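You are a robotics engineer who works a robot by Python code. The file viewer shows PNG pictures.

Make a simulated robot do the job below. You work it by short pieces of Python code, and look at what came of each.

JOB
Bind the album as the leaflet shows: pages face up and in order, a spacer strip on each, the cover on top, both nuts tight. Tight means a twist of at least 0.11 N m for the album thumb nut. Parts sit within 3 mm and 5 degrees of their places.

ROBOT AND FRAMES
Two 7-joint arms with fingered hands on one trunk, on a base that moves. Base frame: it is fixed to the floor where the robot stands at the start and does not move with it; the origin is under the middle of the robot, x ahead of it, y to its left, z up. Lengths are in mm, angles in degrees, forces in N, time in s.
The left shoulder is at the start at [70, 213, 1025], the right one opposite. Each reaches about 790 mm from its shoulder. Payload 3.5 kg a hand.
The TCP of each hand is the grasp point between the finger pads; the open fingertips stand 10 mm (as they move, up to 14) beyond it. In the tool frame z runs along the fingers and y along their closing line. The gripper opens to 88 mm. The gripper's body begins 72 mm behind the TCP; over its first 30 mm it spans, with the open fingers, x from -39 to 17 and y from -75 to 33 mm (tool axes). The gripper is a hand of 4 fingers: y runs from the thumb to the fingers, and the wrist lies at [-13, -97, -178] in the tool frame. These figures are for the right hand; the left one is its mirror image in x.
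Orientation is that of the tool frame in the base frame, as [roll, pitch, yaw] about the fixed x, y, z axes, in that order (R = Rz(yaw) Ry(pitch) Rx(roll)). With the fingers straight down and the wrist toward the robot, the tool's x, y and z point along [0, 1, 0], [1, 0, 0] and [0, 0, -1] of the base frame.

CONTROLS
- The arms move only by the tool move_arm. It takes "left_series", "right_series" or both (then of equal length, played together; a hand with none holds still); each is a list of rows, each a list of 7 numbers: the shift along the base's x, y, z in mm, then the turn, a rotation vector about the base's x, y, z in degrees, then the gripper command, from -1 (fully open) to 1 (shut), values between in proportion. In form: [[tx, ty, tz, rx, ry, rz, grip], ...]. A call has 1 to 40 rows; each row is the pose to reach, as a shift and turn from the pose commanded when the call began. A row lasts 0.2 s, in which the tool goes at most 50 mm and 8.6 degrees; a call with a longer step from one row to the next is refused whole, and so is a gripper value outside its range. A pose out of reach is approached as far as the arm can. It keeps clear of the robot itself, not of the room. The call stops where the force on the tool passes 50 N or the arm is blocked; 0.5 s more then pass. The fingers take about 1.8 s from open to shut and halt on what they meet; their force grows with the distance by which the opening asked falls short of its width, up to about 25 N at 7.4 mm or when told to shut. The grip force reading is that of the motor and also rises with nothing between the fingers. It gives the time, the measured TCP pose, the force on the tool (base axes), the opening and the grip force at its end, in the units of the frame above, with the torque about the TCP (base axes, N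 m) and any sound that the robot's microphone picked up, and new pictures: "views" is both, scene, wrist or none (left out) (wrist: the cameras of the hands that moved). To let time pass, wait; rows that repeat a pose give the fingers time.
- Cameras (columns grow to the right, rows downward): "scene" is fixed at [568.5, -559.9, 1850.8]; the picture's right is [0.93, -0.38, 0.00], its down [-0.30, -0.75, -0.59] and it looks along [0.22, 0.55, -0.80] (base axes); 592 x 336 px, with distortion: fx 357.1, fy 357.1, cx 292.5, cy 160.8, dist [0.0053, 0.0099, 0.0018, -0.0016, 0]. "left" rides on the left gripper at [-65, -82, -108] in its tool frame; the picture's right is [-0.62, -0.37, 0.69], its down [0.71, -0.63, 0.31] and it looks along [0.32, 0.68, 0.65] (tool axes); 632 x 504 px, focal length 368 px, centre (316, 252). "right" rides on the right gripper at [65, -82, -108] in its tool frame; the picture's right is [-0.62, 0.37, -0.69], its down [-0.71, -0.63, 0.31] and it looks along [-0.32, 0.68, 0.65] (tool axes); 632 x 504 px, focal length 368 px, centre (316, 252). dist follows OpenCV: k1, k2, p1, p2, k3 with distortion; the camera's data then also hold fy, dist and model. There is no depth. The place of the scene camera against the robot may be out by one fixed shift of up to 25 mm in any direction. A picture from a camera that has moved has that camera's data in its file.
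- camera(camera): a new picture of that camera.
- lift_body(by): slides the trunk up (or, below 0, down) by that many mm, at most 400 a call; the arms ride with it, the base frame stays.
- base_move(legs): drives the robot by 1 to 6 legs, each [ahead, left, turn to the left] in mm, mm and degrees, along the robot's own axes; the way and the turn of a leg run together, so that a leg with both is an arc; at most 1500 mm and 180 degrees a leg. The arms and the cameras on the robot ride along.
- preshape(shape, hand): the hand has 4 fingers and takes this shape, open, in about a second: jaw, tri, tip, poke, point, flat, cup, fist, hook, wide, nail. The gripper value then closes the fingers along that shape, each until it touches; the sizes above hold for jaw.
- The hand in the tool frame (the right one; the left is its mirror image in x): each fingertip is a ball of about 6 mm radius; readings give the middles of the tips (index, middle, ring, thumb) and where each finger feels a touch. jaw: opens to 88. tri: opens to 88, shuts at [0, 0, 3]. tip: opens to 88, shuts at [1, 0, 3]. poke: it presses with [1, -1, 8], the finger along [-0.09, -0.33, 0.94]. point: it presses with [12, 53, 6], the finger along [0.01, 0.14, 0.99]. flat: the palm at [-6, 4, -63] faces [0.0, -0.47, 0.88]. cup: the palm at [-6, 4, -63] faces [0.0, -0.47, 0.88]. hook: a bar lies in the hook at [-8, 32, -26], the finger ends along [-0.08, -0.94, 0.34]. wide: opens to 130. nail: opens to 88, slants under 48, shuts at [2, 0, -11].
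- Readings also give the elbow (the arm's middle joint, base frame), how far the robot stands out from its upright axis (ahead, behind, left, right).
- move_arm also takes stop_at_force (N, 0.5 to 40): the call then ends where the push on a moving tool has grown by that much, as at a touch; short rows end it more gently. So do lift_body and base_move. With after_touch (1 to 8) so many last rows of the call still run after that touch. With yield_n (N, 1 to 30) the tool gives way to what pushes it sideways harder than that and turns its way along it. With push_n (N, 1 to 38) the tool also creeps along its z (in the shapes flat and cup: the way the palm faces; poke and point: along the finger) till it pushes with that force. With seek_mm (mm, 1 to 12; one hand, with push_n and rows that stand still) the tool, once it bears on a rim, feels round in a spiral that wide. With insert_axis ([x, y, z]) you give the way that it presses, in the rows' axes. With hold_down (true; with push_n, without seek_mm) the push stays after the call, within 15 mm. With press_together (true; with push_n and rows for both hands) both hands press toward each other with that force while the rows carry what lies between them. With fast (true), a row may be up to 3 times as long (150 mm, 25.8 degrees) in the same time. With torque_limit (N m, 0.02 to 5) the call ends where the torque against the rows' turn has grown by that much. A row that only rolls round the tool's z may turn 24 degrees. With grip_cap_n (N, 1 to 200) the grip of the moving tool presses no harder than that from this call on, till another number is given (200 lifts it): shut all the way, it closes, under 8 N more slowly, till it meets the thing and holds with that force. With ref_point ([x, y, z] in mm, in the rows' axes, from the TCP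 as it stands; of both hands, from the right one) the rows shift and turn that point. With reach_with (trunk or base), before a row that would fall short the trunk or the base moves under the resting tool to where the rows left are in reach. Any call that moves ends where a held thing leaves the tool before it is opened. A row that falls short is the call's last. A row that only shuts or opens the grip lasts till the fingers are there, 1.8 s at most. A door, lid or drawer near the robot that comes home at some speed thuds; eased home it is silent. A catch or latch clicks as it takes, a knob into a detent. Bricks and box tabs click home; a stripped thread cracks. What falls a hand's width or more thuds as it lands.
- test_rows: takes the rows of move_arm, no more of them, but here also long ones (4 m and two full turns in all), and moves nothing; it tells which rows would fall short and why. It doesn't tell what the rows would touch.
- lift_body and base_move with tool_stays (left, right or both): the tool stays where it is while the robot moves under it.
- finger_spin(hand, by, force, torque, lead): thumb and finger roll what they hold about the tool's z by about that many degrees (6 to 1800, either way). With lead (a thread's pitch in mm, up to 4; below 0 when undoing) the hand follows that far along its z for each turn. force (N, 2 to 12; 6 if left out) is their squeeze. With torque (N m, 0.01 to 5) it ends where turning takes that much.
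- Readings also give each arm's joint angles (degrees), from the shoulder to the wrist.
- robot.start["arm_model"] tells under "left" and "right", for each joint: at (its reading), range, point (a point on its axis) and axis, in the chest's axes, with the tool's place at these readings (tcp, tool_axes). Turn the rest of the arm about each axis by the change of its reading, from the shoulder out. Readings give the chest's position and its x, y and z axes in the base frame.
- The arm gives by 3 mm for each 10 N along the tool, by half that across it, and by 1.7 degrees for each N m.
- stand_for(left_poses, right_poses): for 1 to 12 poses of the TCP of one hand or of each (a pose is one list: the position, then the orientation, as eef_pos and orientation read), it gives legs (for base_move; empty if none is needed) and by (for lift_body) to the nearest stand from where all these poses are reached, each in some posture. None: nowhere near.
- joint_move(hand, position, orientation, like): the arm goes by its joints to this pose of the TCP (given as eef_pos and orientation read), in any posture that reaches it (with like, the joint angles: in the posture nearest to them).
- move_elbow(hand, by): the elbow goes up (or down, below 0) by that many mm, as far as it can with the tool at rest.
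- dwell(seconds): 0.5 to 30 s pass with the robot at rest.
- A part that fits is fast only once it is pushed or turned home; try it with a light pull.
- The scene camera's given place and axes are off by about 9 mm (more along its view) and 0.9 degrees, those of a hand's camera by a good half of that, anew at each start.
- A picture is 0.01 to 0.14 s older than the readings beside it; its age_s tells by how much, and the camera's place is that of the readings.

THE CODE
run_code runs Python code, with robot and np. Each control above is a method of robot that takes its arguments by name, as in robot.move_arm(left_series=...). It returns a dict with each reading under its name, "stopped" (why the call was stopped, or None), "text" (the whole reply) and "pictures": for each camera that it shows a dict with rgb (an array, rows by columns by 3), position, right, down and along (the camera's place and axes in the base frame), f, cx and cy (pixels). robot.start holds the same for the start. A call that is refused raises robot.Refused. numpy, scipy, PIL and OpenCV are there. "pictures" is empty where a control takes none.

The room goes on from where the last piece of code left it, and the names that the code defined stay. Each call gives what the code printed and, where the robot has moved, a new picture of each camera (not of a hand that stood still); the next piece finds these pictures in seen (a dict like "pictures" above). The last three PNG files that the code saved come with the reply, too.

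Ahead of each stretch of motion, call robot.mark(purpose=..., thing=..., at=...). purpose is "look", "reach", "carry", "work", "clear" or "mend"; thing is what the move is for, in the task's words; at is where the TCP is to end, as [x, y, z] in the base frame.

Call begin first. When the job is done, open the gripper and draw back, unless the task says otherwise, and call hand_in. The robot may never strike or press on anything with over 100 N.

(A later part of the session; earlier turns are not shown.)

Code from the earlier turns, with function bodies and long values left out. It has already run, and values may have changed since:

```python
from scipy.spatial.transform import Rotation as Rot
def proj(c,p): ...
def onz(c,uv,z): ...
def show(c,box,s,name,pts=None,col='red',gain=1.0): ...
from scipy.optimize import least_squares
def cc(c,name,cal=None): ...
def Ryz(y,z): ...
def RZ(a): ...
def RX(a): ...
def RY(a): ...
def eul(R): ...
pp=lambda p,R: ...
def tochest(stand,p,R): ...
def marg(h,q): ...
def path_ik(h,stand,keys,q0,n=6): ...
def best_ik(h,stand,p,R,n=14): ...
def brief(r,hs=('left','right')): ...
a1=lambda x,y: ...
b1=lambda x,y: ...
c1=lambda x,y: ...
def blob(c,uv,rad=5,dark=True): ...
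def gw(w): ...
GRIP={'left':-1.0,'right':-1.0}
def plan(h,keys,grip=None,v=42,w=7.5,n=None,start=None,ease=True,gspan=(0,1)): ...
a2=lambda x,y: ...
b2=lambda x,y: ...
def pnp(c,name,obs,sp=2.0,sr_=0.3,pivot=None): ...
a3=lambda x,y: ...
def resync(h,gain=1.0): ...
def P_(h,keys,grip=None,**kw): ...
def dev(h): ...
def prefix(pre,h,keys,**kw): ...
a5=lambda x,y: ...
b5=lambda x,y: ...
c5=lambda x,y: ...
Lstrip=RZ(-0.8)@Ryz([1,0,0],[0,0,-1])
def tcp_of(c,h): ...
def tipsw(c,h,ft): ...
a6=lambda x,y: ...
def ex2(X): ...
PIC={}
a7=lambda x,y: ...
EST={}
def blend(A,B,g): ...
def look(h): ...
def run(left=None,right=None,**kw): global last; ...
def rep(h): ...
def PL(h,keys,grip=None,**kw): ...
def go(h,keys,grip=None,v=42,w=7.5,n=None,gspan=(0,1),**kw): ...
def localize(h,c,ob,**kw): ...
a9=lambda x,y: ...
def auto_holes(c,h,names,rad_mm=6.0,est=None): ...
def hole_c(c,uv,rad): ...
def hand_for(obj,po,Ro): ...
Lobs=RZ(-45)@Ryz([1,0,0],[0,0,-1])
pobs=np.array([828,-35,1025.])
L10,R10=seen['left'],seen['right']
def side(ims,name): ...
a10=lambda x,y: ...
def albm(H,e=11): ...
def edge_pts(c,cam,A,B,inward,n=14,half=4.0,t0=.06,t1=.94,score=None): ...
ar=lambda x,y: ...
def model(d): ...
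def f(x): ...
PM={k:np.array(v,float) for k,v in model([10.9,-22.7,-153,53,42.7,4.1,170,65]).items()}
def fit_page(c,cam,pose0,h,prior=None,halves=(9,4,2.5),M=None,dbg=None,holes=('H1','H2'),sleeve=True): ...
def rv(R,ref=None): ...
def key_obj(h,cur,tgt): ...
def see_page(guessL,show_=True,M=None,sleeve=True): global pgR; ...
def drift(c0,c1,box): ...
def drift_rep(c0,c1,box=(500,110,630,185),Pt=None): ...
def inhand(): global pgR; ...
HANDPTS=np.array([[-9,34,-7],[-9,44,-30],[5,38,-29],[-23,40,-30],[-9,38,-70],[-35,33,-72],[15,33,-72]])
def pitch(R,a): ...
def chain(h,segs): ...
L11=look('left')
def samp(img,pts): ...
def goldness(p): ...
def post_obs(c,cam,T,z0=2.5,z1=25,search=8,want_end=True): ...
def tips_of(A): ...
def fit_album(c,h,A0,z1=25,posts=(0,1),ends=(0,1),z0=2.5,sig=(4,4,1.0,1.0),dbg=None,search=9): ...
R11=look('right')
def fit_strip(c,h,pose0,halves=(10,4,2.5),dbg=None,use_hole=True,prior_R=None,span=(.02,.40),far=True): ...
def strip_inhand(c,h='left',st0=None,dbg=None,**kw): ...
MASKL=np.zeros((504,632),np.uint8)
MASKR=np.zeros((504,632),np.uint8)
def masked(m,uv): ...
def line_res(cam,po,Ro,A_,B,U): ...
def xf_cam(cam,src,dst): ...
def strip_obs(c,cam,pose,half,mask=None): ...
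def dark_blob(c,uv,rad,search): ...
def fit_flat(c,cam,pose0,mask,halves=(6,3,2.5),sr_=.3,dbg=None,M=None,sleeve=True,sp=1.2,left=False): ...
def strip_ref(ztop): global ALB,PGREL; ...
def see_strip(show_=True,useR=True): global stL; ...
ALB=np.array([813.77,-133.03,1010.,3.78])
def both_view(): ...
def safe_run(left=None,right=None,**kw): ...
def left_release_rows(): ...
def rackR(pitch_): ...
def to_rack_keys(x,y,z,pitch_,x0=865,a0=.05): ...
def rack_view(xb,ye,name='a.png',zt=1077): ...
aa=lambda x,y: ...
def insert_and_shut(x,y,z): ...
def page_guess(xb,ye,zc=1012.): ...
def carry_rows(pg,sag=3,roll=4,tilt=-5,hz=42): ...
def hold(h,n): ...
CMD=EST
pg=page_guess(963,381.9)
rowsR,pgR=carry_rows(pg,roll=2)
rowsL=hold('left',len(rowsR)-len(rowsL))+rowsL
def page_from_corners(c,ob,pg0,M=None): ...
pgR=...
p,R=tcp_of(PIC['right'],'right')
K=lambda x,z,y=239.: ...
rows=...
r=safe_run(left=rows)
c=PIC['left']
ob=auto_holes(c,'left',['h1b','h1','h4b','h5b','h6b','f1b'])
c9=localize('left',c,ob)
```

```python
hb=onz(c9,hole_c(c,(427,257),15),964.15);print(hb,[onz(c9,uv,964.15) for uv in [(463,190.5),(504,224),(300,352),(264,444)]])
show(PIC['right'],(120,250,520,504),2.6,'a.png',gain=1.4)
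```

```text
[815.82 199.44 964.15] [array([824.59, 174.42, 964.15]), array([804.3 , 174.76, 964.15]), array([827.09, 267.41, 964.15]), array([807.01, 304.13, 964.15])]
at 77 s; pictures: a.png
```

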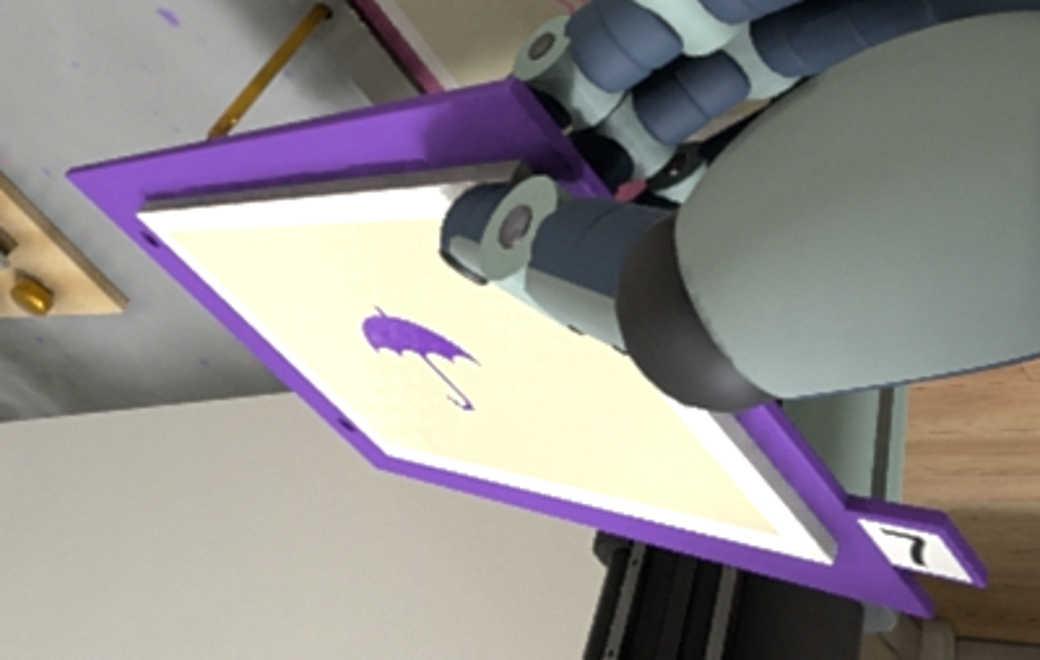

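```python
rows=chain('left',[([K(819.8,970,239.3)],None,dict(n=2,ease=False)),([K(820.5,965.6,239.3)],None,dict(n=2,ease=False))])
r=safe_run(left=rows,stop_at_force=4)
c=PIC['left'];ob=auto_holes(c,'left',['h1b','h4b','h5b','h6b','f1b']);c9=localize('left',c,ob);print([np.round(o[1]-proj(c9,o[0]),1) for o in ob])
def pinch(x,y,z=965.7):
    d=np.array([x,y,z])-EST['left'][0];d[1]=0
    r=run(left=[list(d)+[0,0,0,GRIP['left']],list(d)+[0,0,0,1]],grip_cap_n=4);rep('left');print(r['left_fingertips'])
    return r
if abs(EST['left'][0][2]-965.7)<2.5: r=pinch(819,239.3)
```

```text
left t=78.5 est [820.59 239.44 965.3 ] innov [ 0.94  1.44 -2.97] stopped=None F[-0.4, -0.2, 0.4] T[0.0, 0.01, 0.0] w=28.2 f=0.0
   q [125.9, 37.2, 51.7, 127.2, 50.4, 21.7, -18.7]
pnp [ 0.63 -1.39  1.62 -0.03  0.25  0.13] res 3.0 -> [822.74 239.24 963.87]
[array([0.5, 0.4]), array([-0.2, -0.1]), array([-0.4,  0.2]), array([-0.1,  0.4]), array([-0.1, -1.8])]
left t=80.5 est [818.82 239.32 965.7 ] innov [-1.81  0.82  0.03] stopped=None F[0.7, -0.3, 0.2] T[0.01, 0.02, 0.02] w=17.9 f=3.8
   touch [[-8.4, 10.4, 2.2], [7.1, 10.5, 4.8], None, [0.5, -12.2, 3.2]]
[[-8.1, 14.6, 2.3], [6.7, 15.5, 3.1], [20.7, -6.0, -49.7], [0.9, -16.2, 3.2]]
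at 80 s; pictures: scene, left
```

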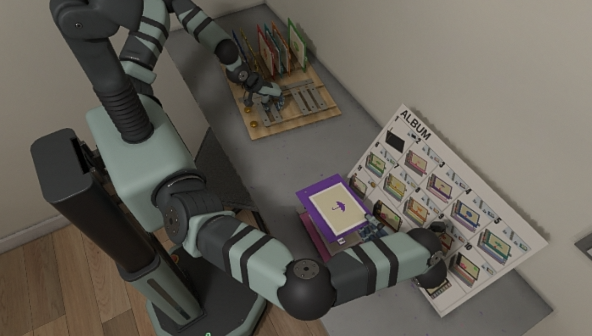

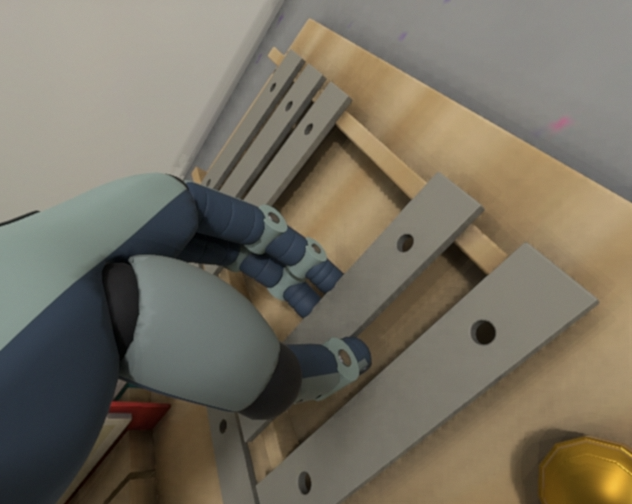

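```python
def fit_held(c,pose0,halves=(10,5,2.5),dbg=None,M=None,sleeve=True):
    M=M or PM;cam=cc(c,'right');po,Ro=pose0;img=c['rgb'].astype(float);ex_,ey_=np.array([1.,0,0]),np.array([0,1.,0])
    E=[('TL','BL',-ey_,0),('BL','BR',ex_,0)]+([('sTL','sBL',-ey_,1),('sTL','sTR',-ex_,1),('sBL','sBR',ex_,1),('sTR','sBR',ey_,1)] if sleeve else [])
    if (Ro.T@(cam['position']-po))[0]<78: E.append(('TL','TR',-ex_,0))
    for it,half in enumerate(halves):
        W={k:po+Ro@v for k,v in M.items()};D=[]
        cp=[u for u in proj(cam,np.array([po+Ro@[x,y,0] for x in (-59,60) for y in (-10,-30,-50,-70,-90)])) if not masked(MASKR,u)]
        col=np.median(samp(img,np.array(cp)),axis=0)
        for a,b,inw,wh in E:
            sc_=(lambda p:p.min(1)) if wh else (lambda p:-np.minimum(np.linalg.norm(p-col,axis=1),70))
            for uv,g in edge_pts(c,cam,W[a],W[b],Ro@inw,n=16,half=half if (wh or it) else half*.7,t0=.03,t1=.97,score=sc_):
                if not masked(MASKR,uv): D.append((a,b,uv))
        A_=np.array([M[d[0]] for d in D]);B=np.array([M[d[1]] for d in D]);U=np.array([d[2] for d in D])
        def f(x):
            Rr_=Rot.from_rotvec(np.radians(x[3:])).as_matrix()@Ro
            r=line_res(cam,po+x[:3],Rr_,A_,B,U);s=(4,1.5,.7)[min(it,2)]
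            r=np.sign(r)*s*np.sqrt(np.log1p((r/s)**2))/.5
            gp=np.array([0,-150,0.]);return np.r_[r,rv(Rr_@pose0[1].T)/5,(po+x[:3]+Rr_@gp-pose0[0]-pose0[1]@gp)/3]
        s_=least_squares(f,np.zeros(6))
        po=po+s_.x[:3];Ro=Rot.from_rotvec(np.radians(s_.x[3:])).as_matrix()@Ro
    if dbg is not None: dbg+=[d[2] for d in D]
    return (po,Ro),(float(np.median(np.abs(s_.fun)).round(2)),int((np.abs(s_.fun)>1.8).sum()),len(s_.fun))
def inhand(dbg=None,**kw):
    global pgR,qR
    cR=look('right');p,R=tcp_of(cR,'right')
    pr,qR=fit_held(cR,(p+R@pgR[0],R@pgR[1]),dbg=dbg,**kw);pgR=(R.T@(pr[0]-p),R.T@pr[1]);return pgR[0],rv(pgR[1],RX(90)),qR
c=look('right');aa=lambda x,y:(120+x/2.6,250+y/2.6)
pgR=page_from_corners(c,{'TL':aa(66,176),'TR':aa(507,92),'BL':aa(377,468),'BR':aa(930,617),'sTL':aa(137,215),'sBR':aa(833,563),'sBL':aa(387,455)},(np.array([-38,21.7,151]),pgR[1]))
print(pgR[0],*inhand())
def to_watch(hz=20,tilt=-7):
    global CMD
    CMD=EST;p0,R0=EST['left']
    rowsL=prefix([[0,0,6],[0,0,16]],'left',[(p0+[-2,-25,50],R0),(pobs,Lobs)],v=34)
    rowsR=PL('right',[hand_for(pgR,ALB[:3]+[0,0,hz],RZ(ALB[3])@RX(tilt))],n=6)
    robot.mark(purpose='carry',thing='spacer strip',at=list(pobs))
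    return safe_run(left=rowsL,right=hold('right',len(rowsL)-6)+rowsR)
pobs=np.array([824,-38,1028.])
r=to_watch()
```

```text
corner res 0.8
[-40.14  17.01 149.84] [-39.49  14.9  148.63] [-6.44  2.44 -2.91] (0.32, 0, 90)
left t=83.5 est [ 823.41  -37.59 1028.  ] innov [-1.19  0.82 -0.01] stopped=None F[1.0, -0.2, -0.1] T[-0.01, 0.0, 0.04] w=17.3 f=4.1
   touch [[-7.7, 9.9, 3.3], [7.2, 9.8, 4.4], None, [0.2, -12.7, 3.3]]
   q [124.4, 3.7, 70.6, 105.4, 39.3, 0.2, -37.5]
right t=83.5 est [ 870.17 -275.71 1048.18] innov [1.59 0.92 1.33] stopped=None F[0.6, 0.7, 0.0] T[-0.03, -0.01, 0.03] w=3.6 f=17.6
   touch [[5.5, 3.7, 3.3], [-9.0, 2.7, 3.3], [-23.1, 1.3, -0.3], [0.3, -4.3, 1.5]]
   q [144.3, 70.7, 23.4, 78.7, 66.8, -69.6, 12.7]
at 84 s; pictures: scene, right, left
```

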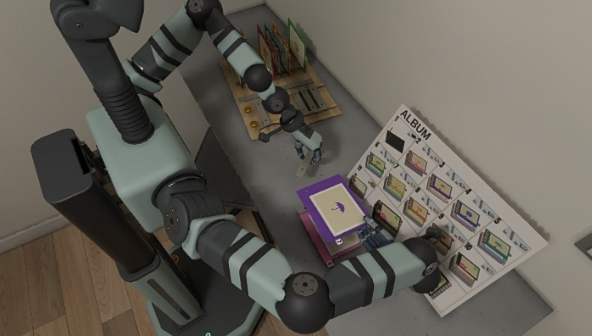

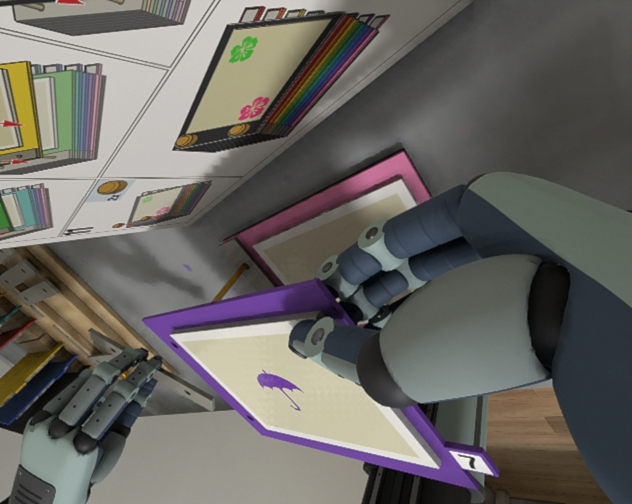

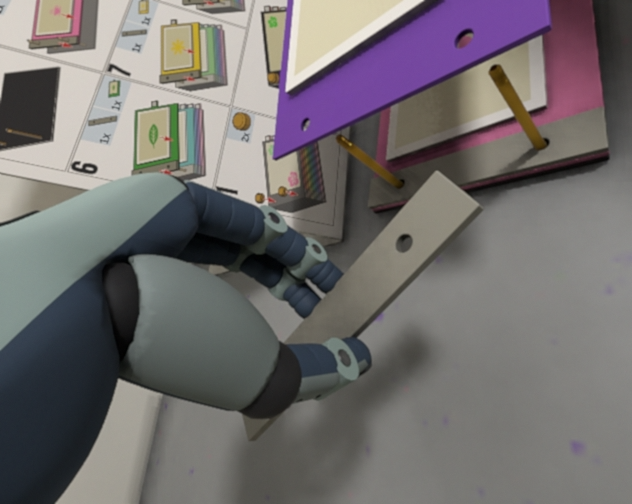

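```python
def album_left(ztop,ends=(0,1)):
    global ALB,LREF
    c=look('left');d=[]
    A,q=fit_album(c,'left',ALB,z1=max(7,min(28,1010-ztop-5)),ends=ends,dbg=d,sig=(3,3,.8,.6));ALB=A;LREF=(c,d);print('album(L)',A,q)
def see_page(show_=True,M=None,sleeve=True):
    a=inhand(M=M,sleeve=sleeve);cR=PIC['right'];p,R=tcp_of(cR,'right');pr=(p+R@pgR[0],R@pgR[1]);cL=look('left');d2=[]
    camL=cc(cL,'left')
    # take out the left camera's drift since the posts were measured (leaflet as the fixed background)
    dr=drift(LREF[0],cL,(60,40,250,165));Pl=np.array([985,-160,1075.]);pred=proj(camL,Pl)-proj(cc(LREF[0],'left'),Pl)
    e=dr-pred;dd=(Pl-camL['position'])@camL['along'];camL['position']=camL['position']-(e[0]*camL['right']+e[1]*camL['down'])*dd/camL['f']*(np.linalg.norm(e)>.6)
    pl,q2=fit_page(cL,camL,(pr[0]+DLR,pr[1]),'left',prior=(pr[1],0.3),dbg=d2,M=M,sleeve=sleeve,halves=(8,4,2.5))
    Ra=RZ(ALB[3])
    print('in hand',*a,'| rot R',rv(pr[1],Ra),'L',rv(pl[1],Ra),q2,'L-R',pl[0]-pr[0],'drift',e)
    print('   H-tip',*[Ra.T@(pl[0]+pl[1]@PM[k]-ALB[:3])-[sx,0,0] for k,sx in (('H1',-40),('H2',40))])
    if show_: show(cL,(260,0,600,200),2.4,'a.png',np.vstack([d2,proj(camL,np.array(tips_of(ALB)))]),gain=1.3)
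    return (pl[0],blend(pr,pl,.6)[1])
DLR=np.zeros(3)
album_left(949.1);inhand(halves=(16,8,3));cur=see_page()
```

```text
album(L) [ 813.89 -138.56 1010.75    3.8 ] (np.float64(14.0), 36)
in hand [-38.91  13.12 148.97] [-5.82  2.71 -3.12] (0.25, 0, 91) | rot R [-6.47  0.43 -0.1 ] L [-5.8   0.35  0.57] (np.float64(0.49), 3, 34) L-R [-0.46 -1.48  0.85] drift [ 0. -0.]
   H-tip [ 1.7   4.67 23.29] [ 1.69  5.43 22.77]
at 84 s; pictures: a.png
```

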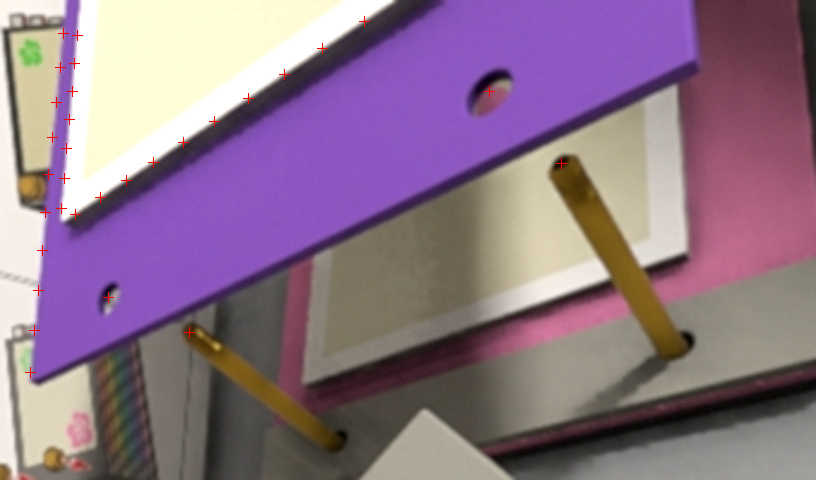

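```python
album_left(949.1,ends=(0,))
def stack_pts(A,z): return np.array([np.r_[A[:2],z]+RZ(A[3])@[x,y,0] for x,y in [(-65,11),(65,11),(65,-159),(-65,-159),(-40,0),(40,0)]])
side([show(PIC['left'],(320,100,632,230),3,None,proj(cc(PIC['left'],'left'),stack_pts(ALB,949.1)),gain=1.4),show(PIC['right'],(200,130,440,310),2.6,None,proj(cc(PIC['right'],'right'),np.vstack([stack_pts(ALB,949.1)[[1,5]],stack_pts(ALB,945.1)[2]])),gain=1.4)],'a.png')
```

```text
album(L) [ 816.11 -142.35 1011.48    6.64] (np.float64(0.7), 35)
at 84 s; pictures: a.png
```

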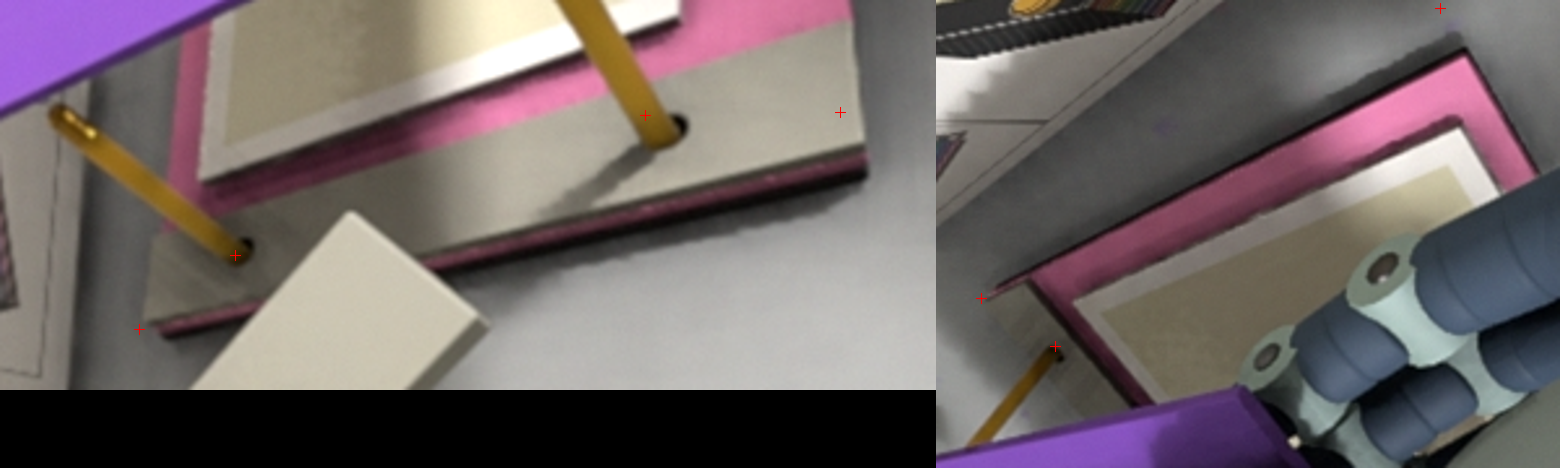

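```python
def rob(r,s): return np.sign(r)*s*np.sqrt(np.log1p((r/s)**2))
HC=71.2
def fit_album(c,h,A0,z1=25,posts=(0,1),ends=(0,1),z0=2.5,sig=(4,4,1.0,1.0),dbg=None,search=8,mask=None,zp=1010.3):
    cam=cc(c,h);A=np.array(A0,float);A0=A.copy();A0[2]=zp;A[2]=zp;mask=mask if mask is not None else (MASKL if h=='left' else MASKR)
    ex_,ey_=np.array([1.,0,0]),np.array([0,1.,0]);C={'a':[-65,10.9,-HC],'b':[65,10.9,-HC],'c':[65,-159.1,-HC],'d':[-65,-159.1,-HC]};C={k:np.array(v) for k,v in C.items()}
    for it,srch in enumerate((search,4,3)):
        O=[(i,)+post_obs(c,cam,tips_of(A)[i],z0,z1,srch if it<2 else 2.5,i in ends and it>0) for i in posts]
        Ra=RZ(A[3]);cl=Ra.T@(cam['position']-A[:3]);E=[]
        if cl[1]>30:E.append(('a','b',-ey_))
        if cl[0]<-80:E.append(('a','d',ex_))
        if cl[0]>80:E.append(('b','c',-ex_))
        if cl[1]<-180:E.append(('c','d',ey_))
        D=[]
        for a,b,inw in E:
            for uv,g in edge_pts(c,cam,A[:3]+Ra@C[a],A[:3]+Ra@C[b],Ra@inw,n=14,half=srch*.75 if it==0 else 2.5,t0=.02,t1=.98 if a+b in('ab','cd') or h=='right' else .5,score=lambda p:-np.minimum(p.max(1),70)):
                if not masked(mask,uv):D.append((a,b,uv))
        A_=np.array([C[d[0]] for d in D]);B=np.array([C[d[1]] for d in D]);U=np.array([d[2] for d in D]);s=(3,1.2,.7)[it]
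        def f(x):
            T=tips_of(x);r=[]
            for i,pts,end,hv in O:
                a=proj(cam,T[i]);t=proj(cam,T[i]-[0,0,20])-a;t/=np.linalg.norm(t)
                r+=[rob((u-a)[0]*t[1]-(u-a)[1]*t[0],s)/.7 for z,u in pts]
                if end is not None: r.append(rob((end-proj(cam,T[i]+1.6*hv))@t,s)/.35)
            if len(D): r+=list(rob(line_res(cam,x[:3],RZ(x[3]),A_,B,U),s)/1.0)
            return np.r_[(x-A0)/sig,r]
        s_=least_squares(f,A);A=s_.x
    if dbg is not None:
        for i,pts,end,hv in O: dbg+=[u for z,u in pts[::2]]+([end] if end is not None else [])
        dbg+=list(U)
    return A,(float(np.median(np.abs(s_.fun[4:])).round(2)),int((np.abs(s_.fun[4:])>1.3).sum()),len(s_.fun)-4)
A0=np.array([813.8,-133.,1010.3,3.8])
for c,h in ((L10,'left'),(L11,'left'),(R11,'right')): print(fit_album(c,h,A0),fit_album(c,h,A0,ends=()))
ALB=A0.copy();album_left(949.1);ALB=A0.copy();album_left(949.1,ends=())
show(PIC['left'],(320,40,632,230),3,'a.png',np.vstack([LREF[1],proj(cc(PIC['left'],'left'),np.array(tips_of(ALB)))]),gain=1.4)
```

```text
(array([ 814.52, -131.98, 1010.4 ,    3.9 ]), (0.28, 0, 41)) (array([ 814.58, -132.1 , 1010.78,    3.94]), (0.23, 0, 39))
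(array([ 813.33, -133.73, 1010.24,    3.57]), (0.15, 0, 40)) (array([ 812.67, -132.55, 1009.75,    2.75]), (0.17, 0, 37))
(array([ 813.71, -132.64, 1010.19,    4.02]), (0.2, 0, 40)) (array([ 813.74, -132.84, 1010.67,    3.87]), (0.21, 0, 38))
album(L) [ 813.48 -137.88 1011.47    3.27] (0.13, 4, 42)
album(L) [ 812.82 -136.77 1009.95    2.54] (0.13, 0, 40)
at 84 s; pictures: a.png
```

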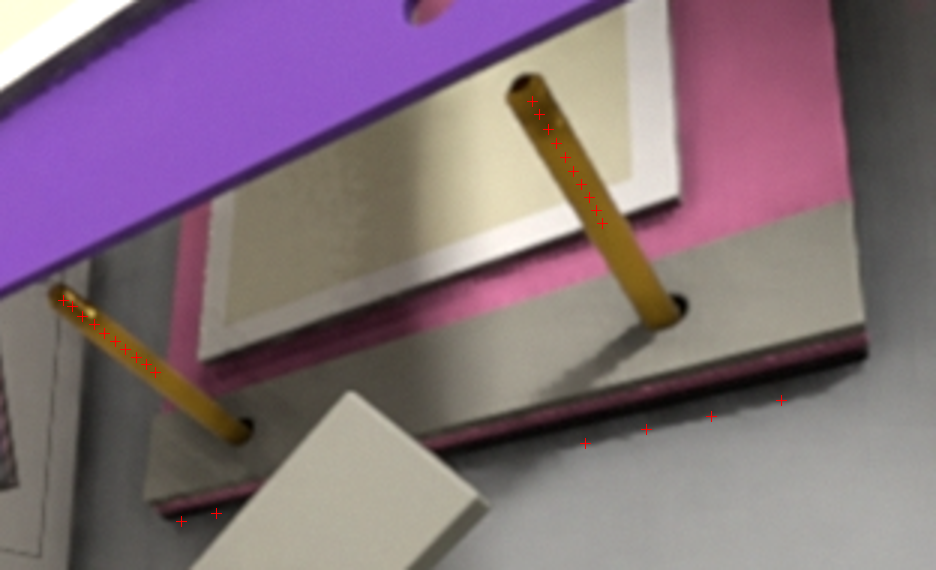

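```python
c=PIC['left'];print(samp(c['rgb'].astype(float),np.array([[560,y] for y in np.arange(160,184,1.)])).max(1).round())
_edge_pts=edge_pts
def fit_album(c,h,A0,z1=25,posts=(0,1),ends=(0,1),z0=2.5,sig=(4,4,1.0,1.0),dbg=None,search=8,mask=None,zp=1010.3):
    cam=cc(c,h);A=np.array(A0,float);A0=A.copy();A0[2]=zp;A[2]=zp;mask=mask if mask is not None else (MASKL if h=='left' else MASKR)
    ex_,ey_=np.array([1.,0,0]),np.array([0,1.,0]);C={'a':[-65,10.9,-HC],'b':[65,10.9,-HC],'c':[65,-159.1,-HC],'d':[-65,-159.1,-HC]};C={k:np.array(v) for k,v in C.items()}
    for it,srch in enumerate((search,4,3)):
        O=[(i,)+post_obs(c,cam,tips_of(A)[i],z0,z1,srch if it<2 else 2.0,i in ends and it>0) for i in posts]
        Ra=RZ(A[3]);cl=Ra.T@(cam['position']-A[:3]);E=[]
        if cl[1]>30:E.append(('a','b',-ey_))
        if cl[0]<-110:E.append(('a','d',ex_))
        if cl[0]>110:E.append(('b','c',-ex_))
        if cl[1]<-200:E.append(('c','d',ey_))
        D=[]
        for a,b,inw in E:
            for uv,g in edge_pts(c,cam,A[:3]+Ra@C[a],A[:3]+Ra@C[b],Ra@inw,n=20,half=srch if it==0 else 2.5,t0=.02,t1=.98,score=lambda p:-np.minimum(p.max(1),34)):
                if not masked(mask,uv):D.append((a,b,uv))
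        A_=np.array([C[d[0]] for d in D]);B=np.array([C[d[1]] for d in D]);U=np.array([d[2] for d in D]);s=(3,1.2,.7)[it]
        def f(x):
            T=tips_of(x);r=[]
            for i,pts,end,hv in O:
                a=proj(cam,T[i]);t=proj(cam,T[i]-[0,0,20])-a;t/=np.linalg.norm(t)
                r+=[rob((u-a)[0]*t[1]-(u-a)[1]*t[0],s)/.7 for z,u in pts]
                if end is not None: r.append(rob((end-proj(cam,T[i]+1.6*hv))@t,s)/.35)
            if len(D): r+=list(rob(line_res(cam,x[:3],RZ(x[3]),A_,B,U),s)/1.0)
            return np.r_[(x-A0)/sig,r]
        s_=least_squares(f,A);A=s_.x
    if dbg is not None:
        for i,pts,end,hv in O: dbg+=[u for z,u in pts[::2]]+([end] if end is not None else [])
        dbg+=list(U)
    return A,(float(np.median(np.abs(s_.fun[4:])).round(2)),int((np.abs(s_.fun[4:])>1.3).sum()),len(s_.fun)-4)
for c,h in ((L10,'left'),(L11,'left'),(R11,'right')): print(fit_album(c,h,A0),fit_album(c,h,A0,ends=()))
ALB=A0.copy();album_left(949.1,ends=());ALB=A0.copy();album_left(949.1)
show(PIC['left'],(320,40,632,230),3,'a.png',np.vstack([LREF[1]]),gain=1.4)
```

```text
[60. 43. 44. 53. 57. 52. 42. 29. 16. 10.  7. 12. 23. 32. 36. 39. 42. 44. 54. 71. 88. 95. 96. 98.]
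(array([ 814.67, -132.25, 1010.21,    4.06]), (0.3, 0, 44)) (array([ 814.59, -132.14, 1011.  ,    3.95]), (0.2, 0, 42))
(array([ 813.44, -133.92, 1010.13,    3.67]), (0.18, 1, 45)) (array([ 813.33, -133.74, 1010.99,    3.56]), (0.11, 0, 43))
(array([ 813.62, -132.31, 1010.07,    4.09]), (0.24, 0, 43)) (array([ 813.7 , -132.62, 1010.84,    3.89]), (0.23, 0, 38))
album(L) [ 813.91 -138.62 1010.88    3.77] (0.15, 0, 46)
album(L) [ 813.8  -138.44 1011.19    3.58] (0.14, 0, 47)
at 84 s; pictures: a.png
```

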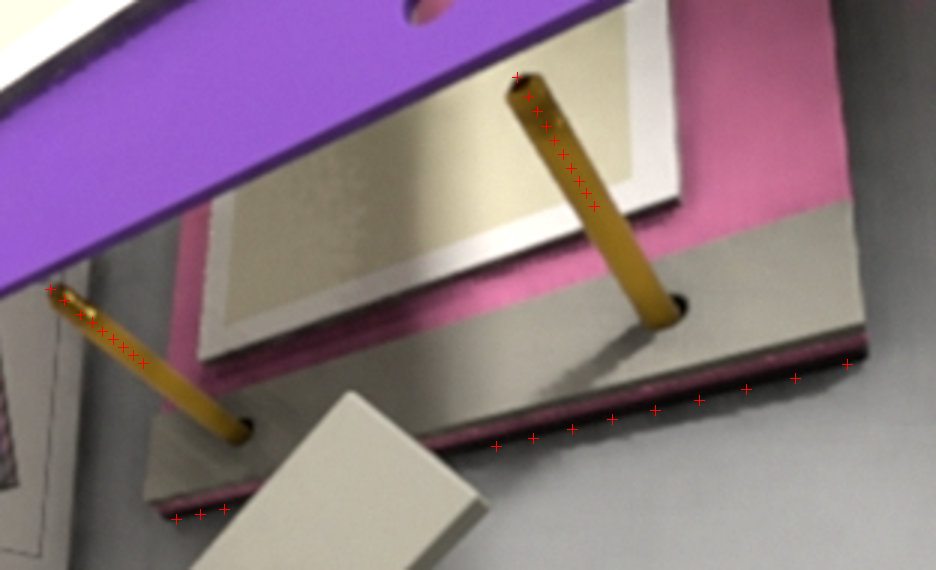

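```python
def align_page(cur,hz,tilt=-7,n=None,**kw):
    tgt=(ALB[:3]+[0,0,hz],RZ(ALB[3])@RX(tilt))
    k=key_obj('right',cur,tgt)
    r=safe_run(right=PL('right',[k],v=8,w=1.5,n=n));return see_page(**kw)
robot.mark(purpose='carry',thing='purple page 7',at=[870,-280,990])
cur=see_page(False);cur=align_page(cur,6)
```

```text
in hand [-38.89  13.12 148.94] [-5.83  2.7  -3.11] (0.25, 0, 91) | rot R [-6.48  0.4   0.13] L [-5.8   0.32  0.78] (np.float64(0.5), 3, 34) L-R [-0.45 -1.51  0.81] drift [-0. -0.]
   H-tip [ 1.79  4.33 22.81] [ 1.78  5.4  22.31]
right t=84.8 est [ 867.27 -280.93 1034.23] innov [-0.77 -0.34 -0.43] stopped=None F[-0.9, 0.5, -0.1] T[-0.05, -0.03, 0.0] w=3.2 f=16.7
   touch [[6.6, 4.4, 2.9], [-8.5, 3.1, 3.3], [-22.8, 2.1, 0.1], [-1.0, -4.0, 0.7]]
   q [144.5, 72.6, 22.7, 79.5, 66.5, -67.3, 12.0]
in hand [-38.86  13.12 149.08] [-5.8   2.78 -3.17] (0.28, 0, 91) | rot R [-7.03  0.28 -0.4 ] L [-6.83  0.44 -0.26] (np.float64(0.31), 2, 37) L-R [-0.99  0.11  1.89] drift [-0.05 -0.09]
   H-tip [-2.4   1.1   6.86] [-2.4   0.7   6.27]
at 85 s; pictures: scene, right, a.png
```

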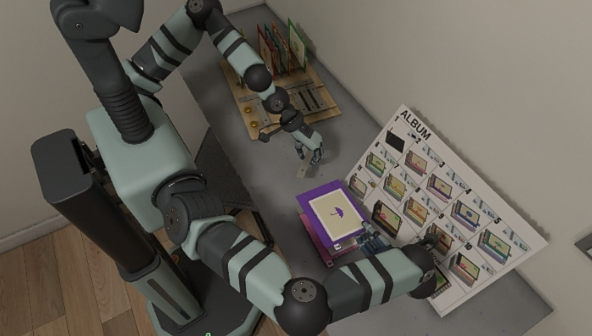

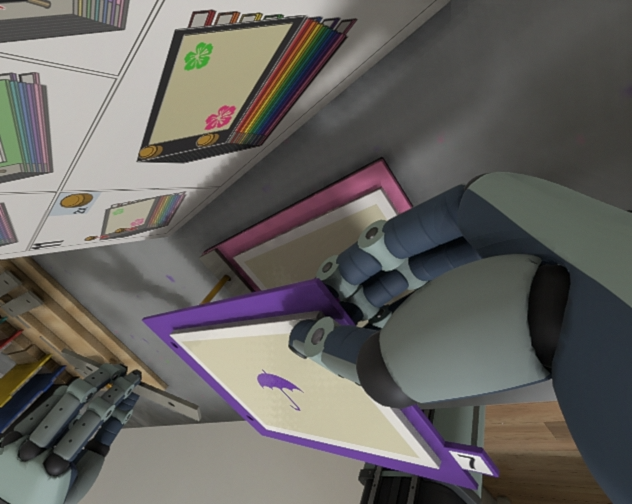

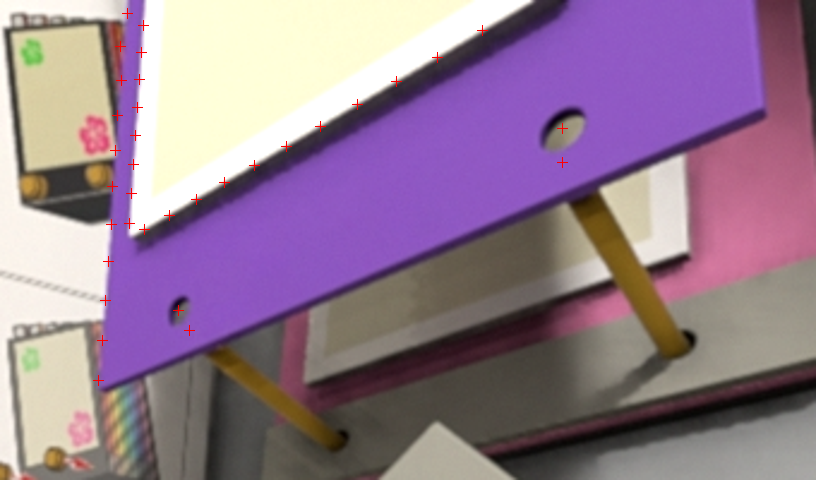

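```python
def thread_page(cur,tilt=-7,depth=-4.5):
    k1=key_obj('right',cur,(ALB[:3]+[0,0,4.8],RZ(ALB[3])@RX(tilt)))
    k2=(k1[0]+[0,0,depth-4.8],k1[1])
    rows=chain('right',[([k1],None,dict(n=2,ease=False)),([k2],None,dict(n=3,ease=False))])
    r=safe_run(right=rows,stop_at_force=4);print(*inhand())
    show(look('left'),(260,0,600,200),2.4,'a.png',gain=1.3)
thread_page(cur)
```

```text
right t=86.4 est [ 870.47 -281.19 1023.66] innov [ 0.12  1.35 -0.21] stopped=None F[0.4, 0.3, -1.1] T[-0.02, -0.05, 0.01] w=4.1 f=17.5
   touch [[3.9, 3.9, 3.8], [-9.0, 2.4, 2.6], [-22.3, 0.3, -0.6], [0.8, -3.1, 0.6]]
   q [141.8, 72.7, 23.6, 79.2, 63.7, -66.8, 12.9]
[-41.97  13.17 160.22] [-3.54  6.54 -4.38] (0.54, 10, 65)
at 86 s; pictures: scene, right, a.png
```

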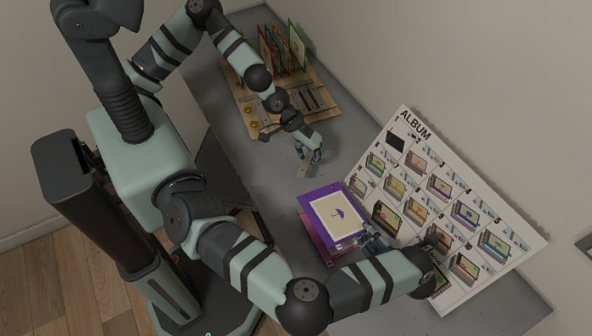

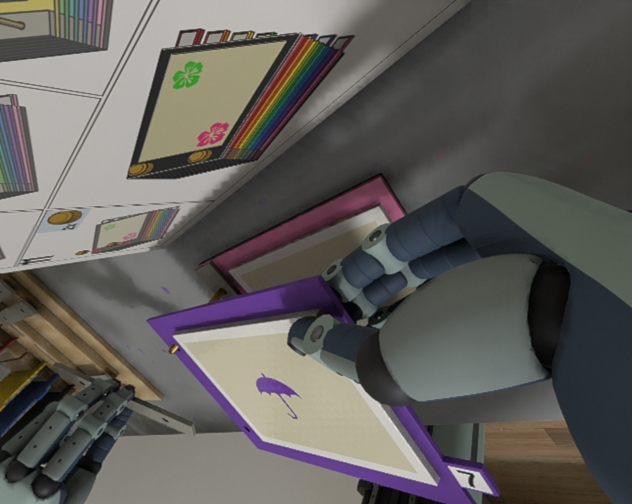

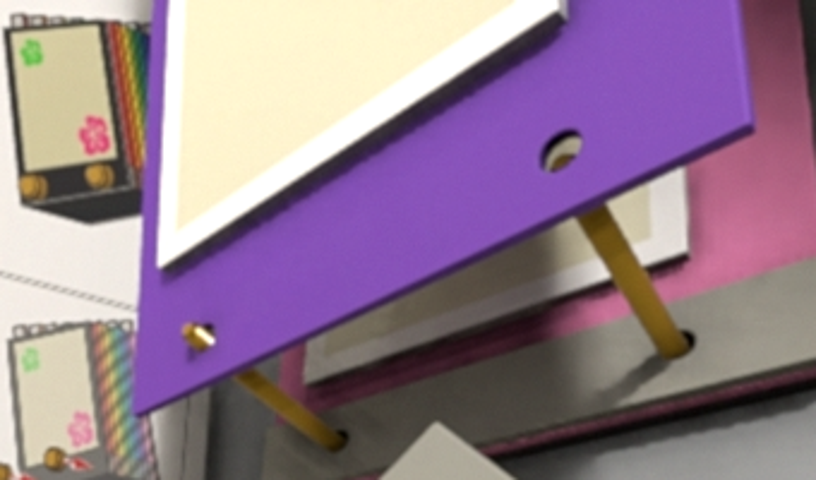

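```python
c=look('right');show(c,(130,260,510,504),3,'b.png',gain=1.3)
pgR=page_from_corners(c,{'TL':(147,320),'TR':(319,277),'BL':(261,443),'sTL':(173,335),'sBR':(435,485)},(np.array([-39,13,149.]),pgR[1]))
cur=see_page()
```

```text
corner res 2.5
in hand [-40.85   9.2  148.72] [-5.65  7.7  -2.53] (0.31, 0, 89) | rot R [-7.34  4.72  0.17] L [-6.57  4.37  0.99] (np.float64(0.41), 3, 41) L-R [-0.22 -2.69  0.91] drift [-0.05 -0.02]
   H-tip [-0.05 -1.77  0.83] [-0.3  -0.74 -5.33]
at 86 s; pictures: b.png, a.png
```

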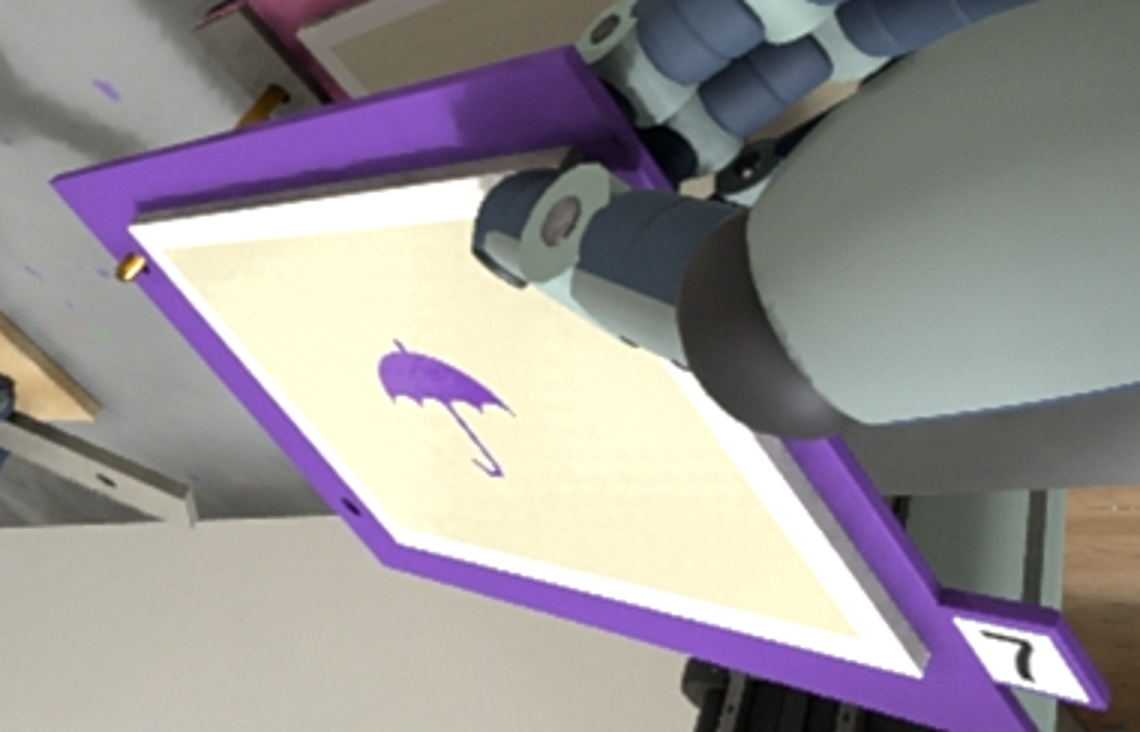

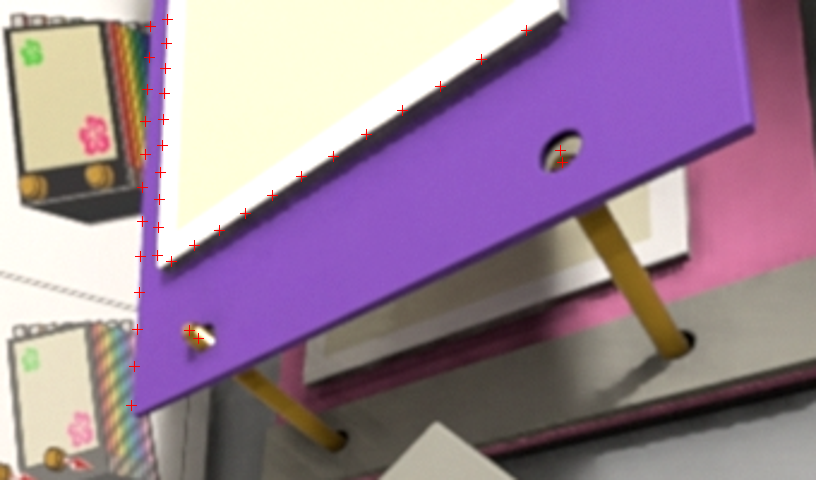

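```python
k=key_obj('right',cur,(cur[0]+[0,0.8,-6],RZ(ALB[3]+0.3)@RX(-7)@RY(1.5)))
r=safe_run(right=PL('right',[k],n=4,ease=False),stop_at_force=4);print(*inhand(halves=(16,8,3)))
show(look('left'),(260,0,600,200),2.4,'a.png',gain=1.3)
```

```text
right t=87.6 est [ 868.94 -280.69 1020.48] innov [-0.04 -0.22  0.06] stopped=None F[-0.3, -0.3, -0.7] T[-0.04, -0.01, 0.02] w=3.8 f=17.1
   touch [[6.3, 4.6, 2.8], [-9.0, 2.9, 2.9], [-21.8, 0.3, -0.3], [0.7, -2.8, 0.9]]
   q [143.7, 75.6, 24.0, 80.9, 63.4, -63.7, 11.8]
[-40.37   4.09 149.08] [-3.58  8.09 -2.49] (0.2, 0, 88)
at 88 s; pictures: scene, right, a.png
```

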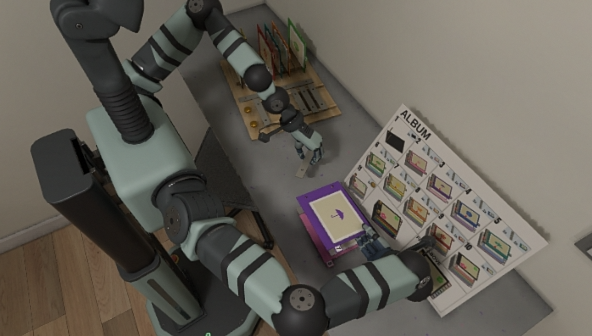

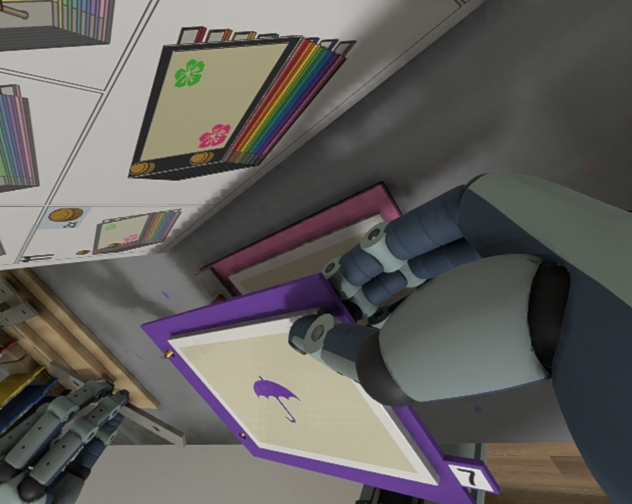

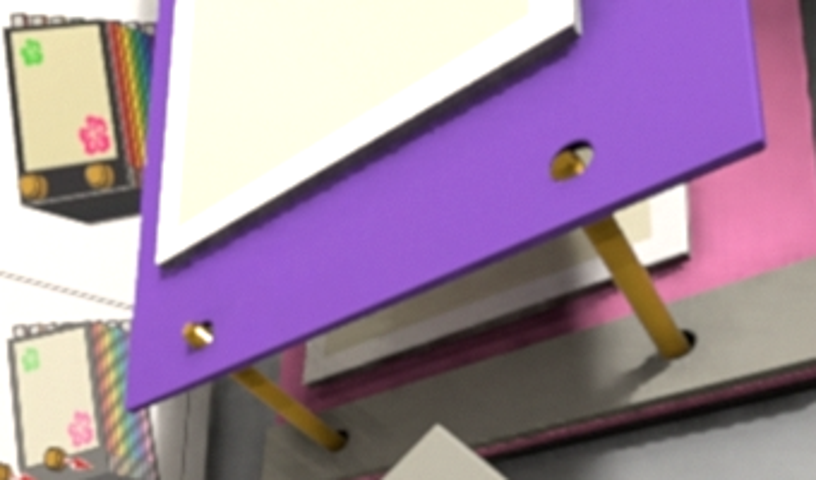

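```python
def lower_page(zfinal_top,ztcp_min,dxy=(0,0),tilt=-10):
    p,R=EST['right'];cur=(p+R@pgR[0],R@pgR[1]);xy=cur[0][:2]+dxy;Ra=RZ(ALB[3])
    k1=key_obj('right',cur,(np.r_[xy,cur[0][2]-12],Ra@RX(-8)))
    k2=key_obj('right',cur,(np.r_[xy,zfinal_top+3],Ra@RX(tilt)))
    if k2[0][2]<ztcp_min: k2=(np.r_[k2[0][:2],ztcp_min],k2[1])
    keys=[k1,k2] if k1[0][2]>k2[0][2]+4 else [k2]
    print('end',k2[0],'hand z-comps',k2[1][2],'lowest',(k2[0]+HANDPTS@k2[1].T)[:,2].min())
    r=safe_run(right=PL('right',keys,v=7,w=1.5),stop_at_force=5);print(*inhand(halves=(16,8,3)))
    p,R=tcp_of(PIC['right'],'right');print('page',p+R@pgR[0],rv(R@pgR[1],Ra))
    show(look('left'),(260,0,632,230),2.2,'a.png',gain=1.3)
lower_page(952.1,984,(0.6,0.6))
```

```text
end [ 869.1  -278.41  984.  ] hand z-comps [ 0.13 -0.98 -0.11] lowest 942.9323221405767
right t=90.1 est [ 869.2  -278.3   983.93] innov [ 0.38  0.41 -0.28] stopped=None F[-0.2, 0.2, 0.1] T[-0.01, -0.02, 0.03] w=3.8 f=17.9
   touch [[4.7, 3.3, 3.3], [-8.9, 3.4, 2.8], [-22.5, 1.3, 0.5], [0.7, -2.9, 0.8]]
   q [140.9, 77.3, 24.4, 84.5, 58.2, -55.9, 13.5]
[-39.41  -0.87 149.4 ] [-1.05  5.85 -2.7 ] (0.2, 0, 88)
page [ 813.57 -135.79  961.7 ] [-7.43 -1.95  0.33]
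at 90 s; pictures: scene, right, a.png
```

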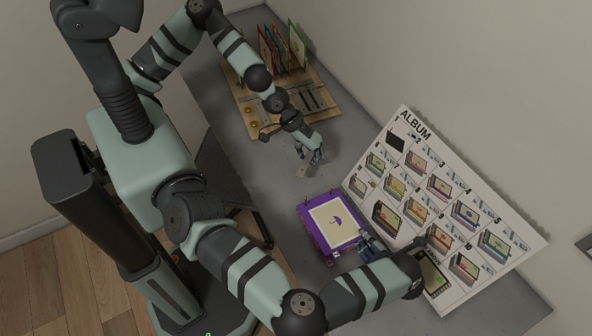

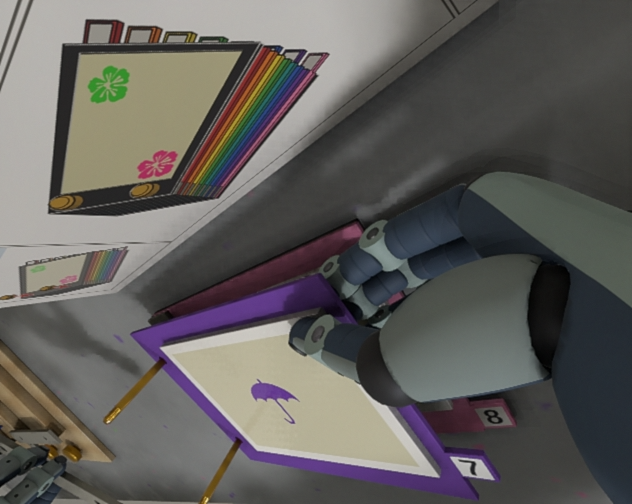

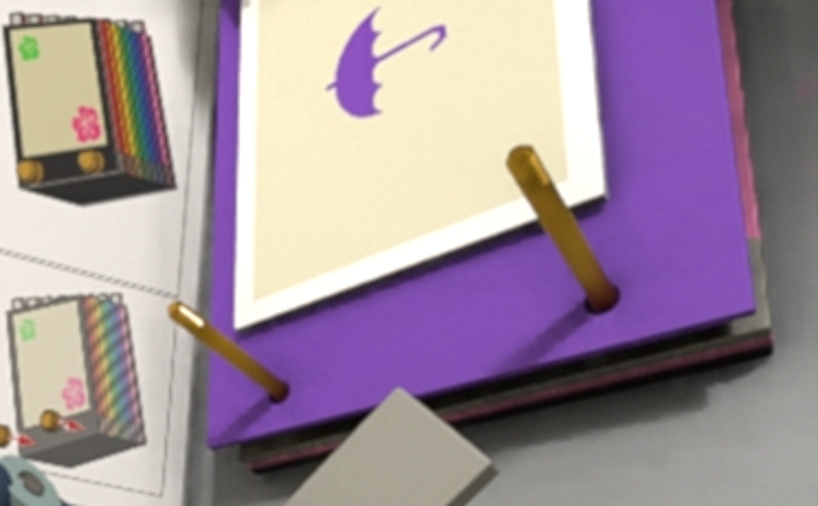

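```python
def release_page(zrel,pw=(842,-318,1030)):
    p,R=EST['right'];Ra=RZ(ALB[3]);Ry_=Ra@np.array([0,1.,0]);Ax=Ra@np.array([1.,0,0])
    pit=lambda R,a:Rot.from_rotvec(-Ax*np.radians(a)).as_matrix()@R
    cur=-np.degrees(np.arcsin(R[2,2]));R1_=pit(R,16-cur);R0_=blend((p,R),(p,R1_),.3)[1]
    Rw=RZ(2)@RX(-2)@Ryz([0,0,-1],[0,1,0]);pw=np.array(pw,float)
    rows=chain('right',[([(p+[0,0,-1],R0_)],gw(12),dict(n=2,ease=False)),([(np.r_[p[:2],zrel],R1_)],gw(17),dict(n=2,ease=False)),
       ([(np.r_[p[:2],zrel]-Ry_*32,R1_)],None,dict(n=4,ease=False)),([(np.r_[p[:2],zrel+14]-Ry_*42,R1_),(pw,Rw)],gw(12),dict(v=25,w=5))])
    robot.mark(purpose='clear',thing='page',at=list(pw))
    return safe_run(right=rows)
r=release_page(979)
strip_ref(952.1)
```

```text
right t=93.2 est [ 841.84 -318.23 1030.37] innov [-0.65 -0.92  1.5 ] stopped=None F[-0.1, -0.2, -0.4] T[-0.02, -0.02, 0.01] w=11.9 f=0.0
   q [154.8, 77.0, 15.0, 76.9, 79.9, -64.7, 3.0]
album [ 813.84 -135.95 1010.52    3.98] (0.21, 0, 38) page [ -0.14   0.28 -57.69] [-0.04 -0.06  0.49] (0.34, 0, 62)
at 93 s; pictures: scene, right
```

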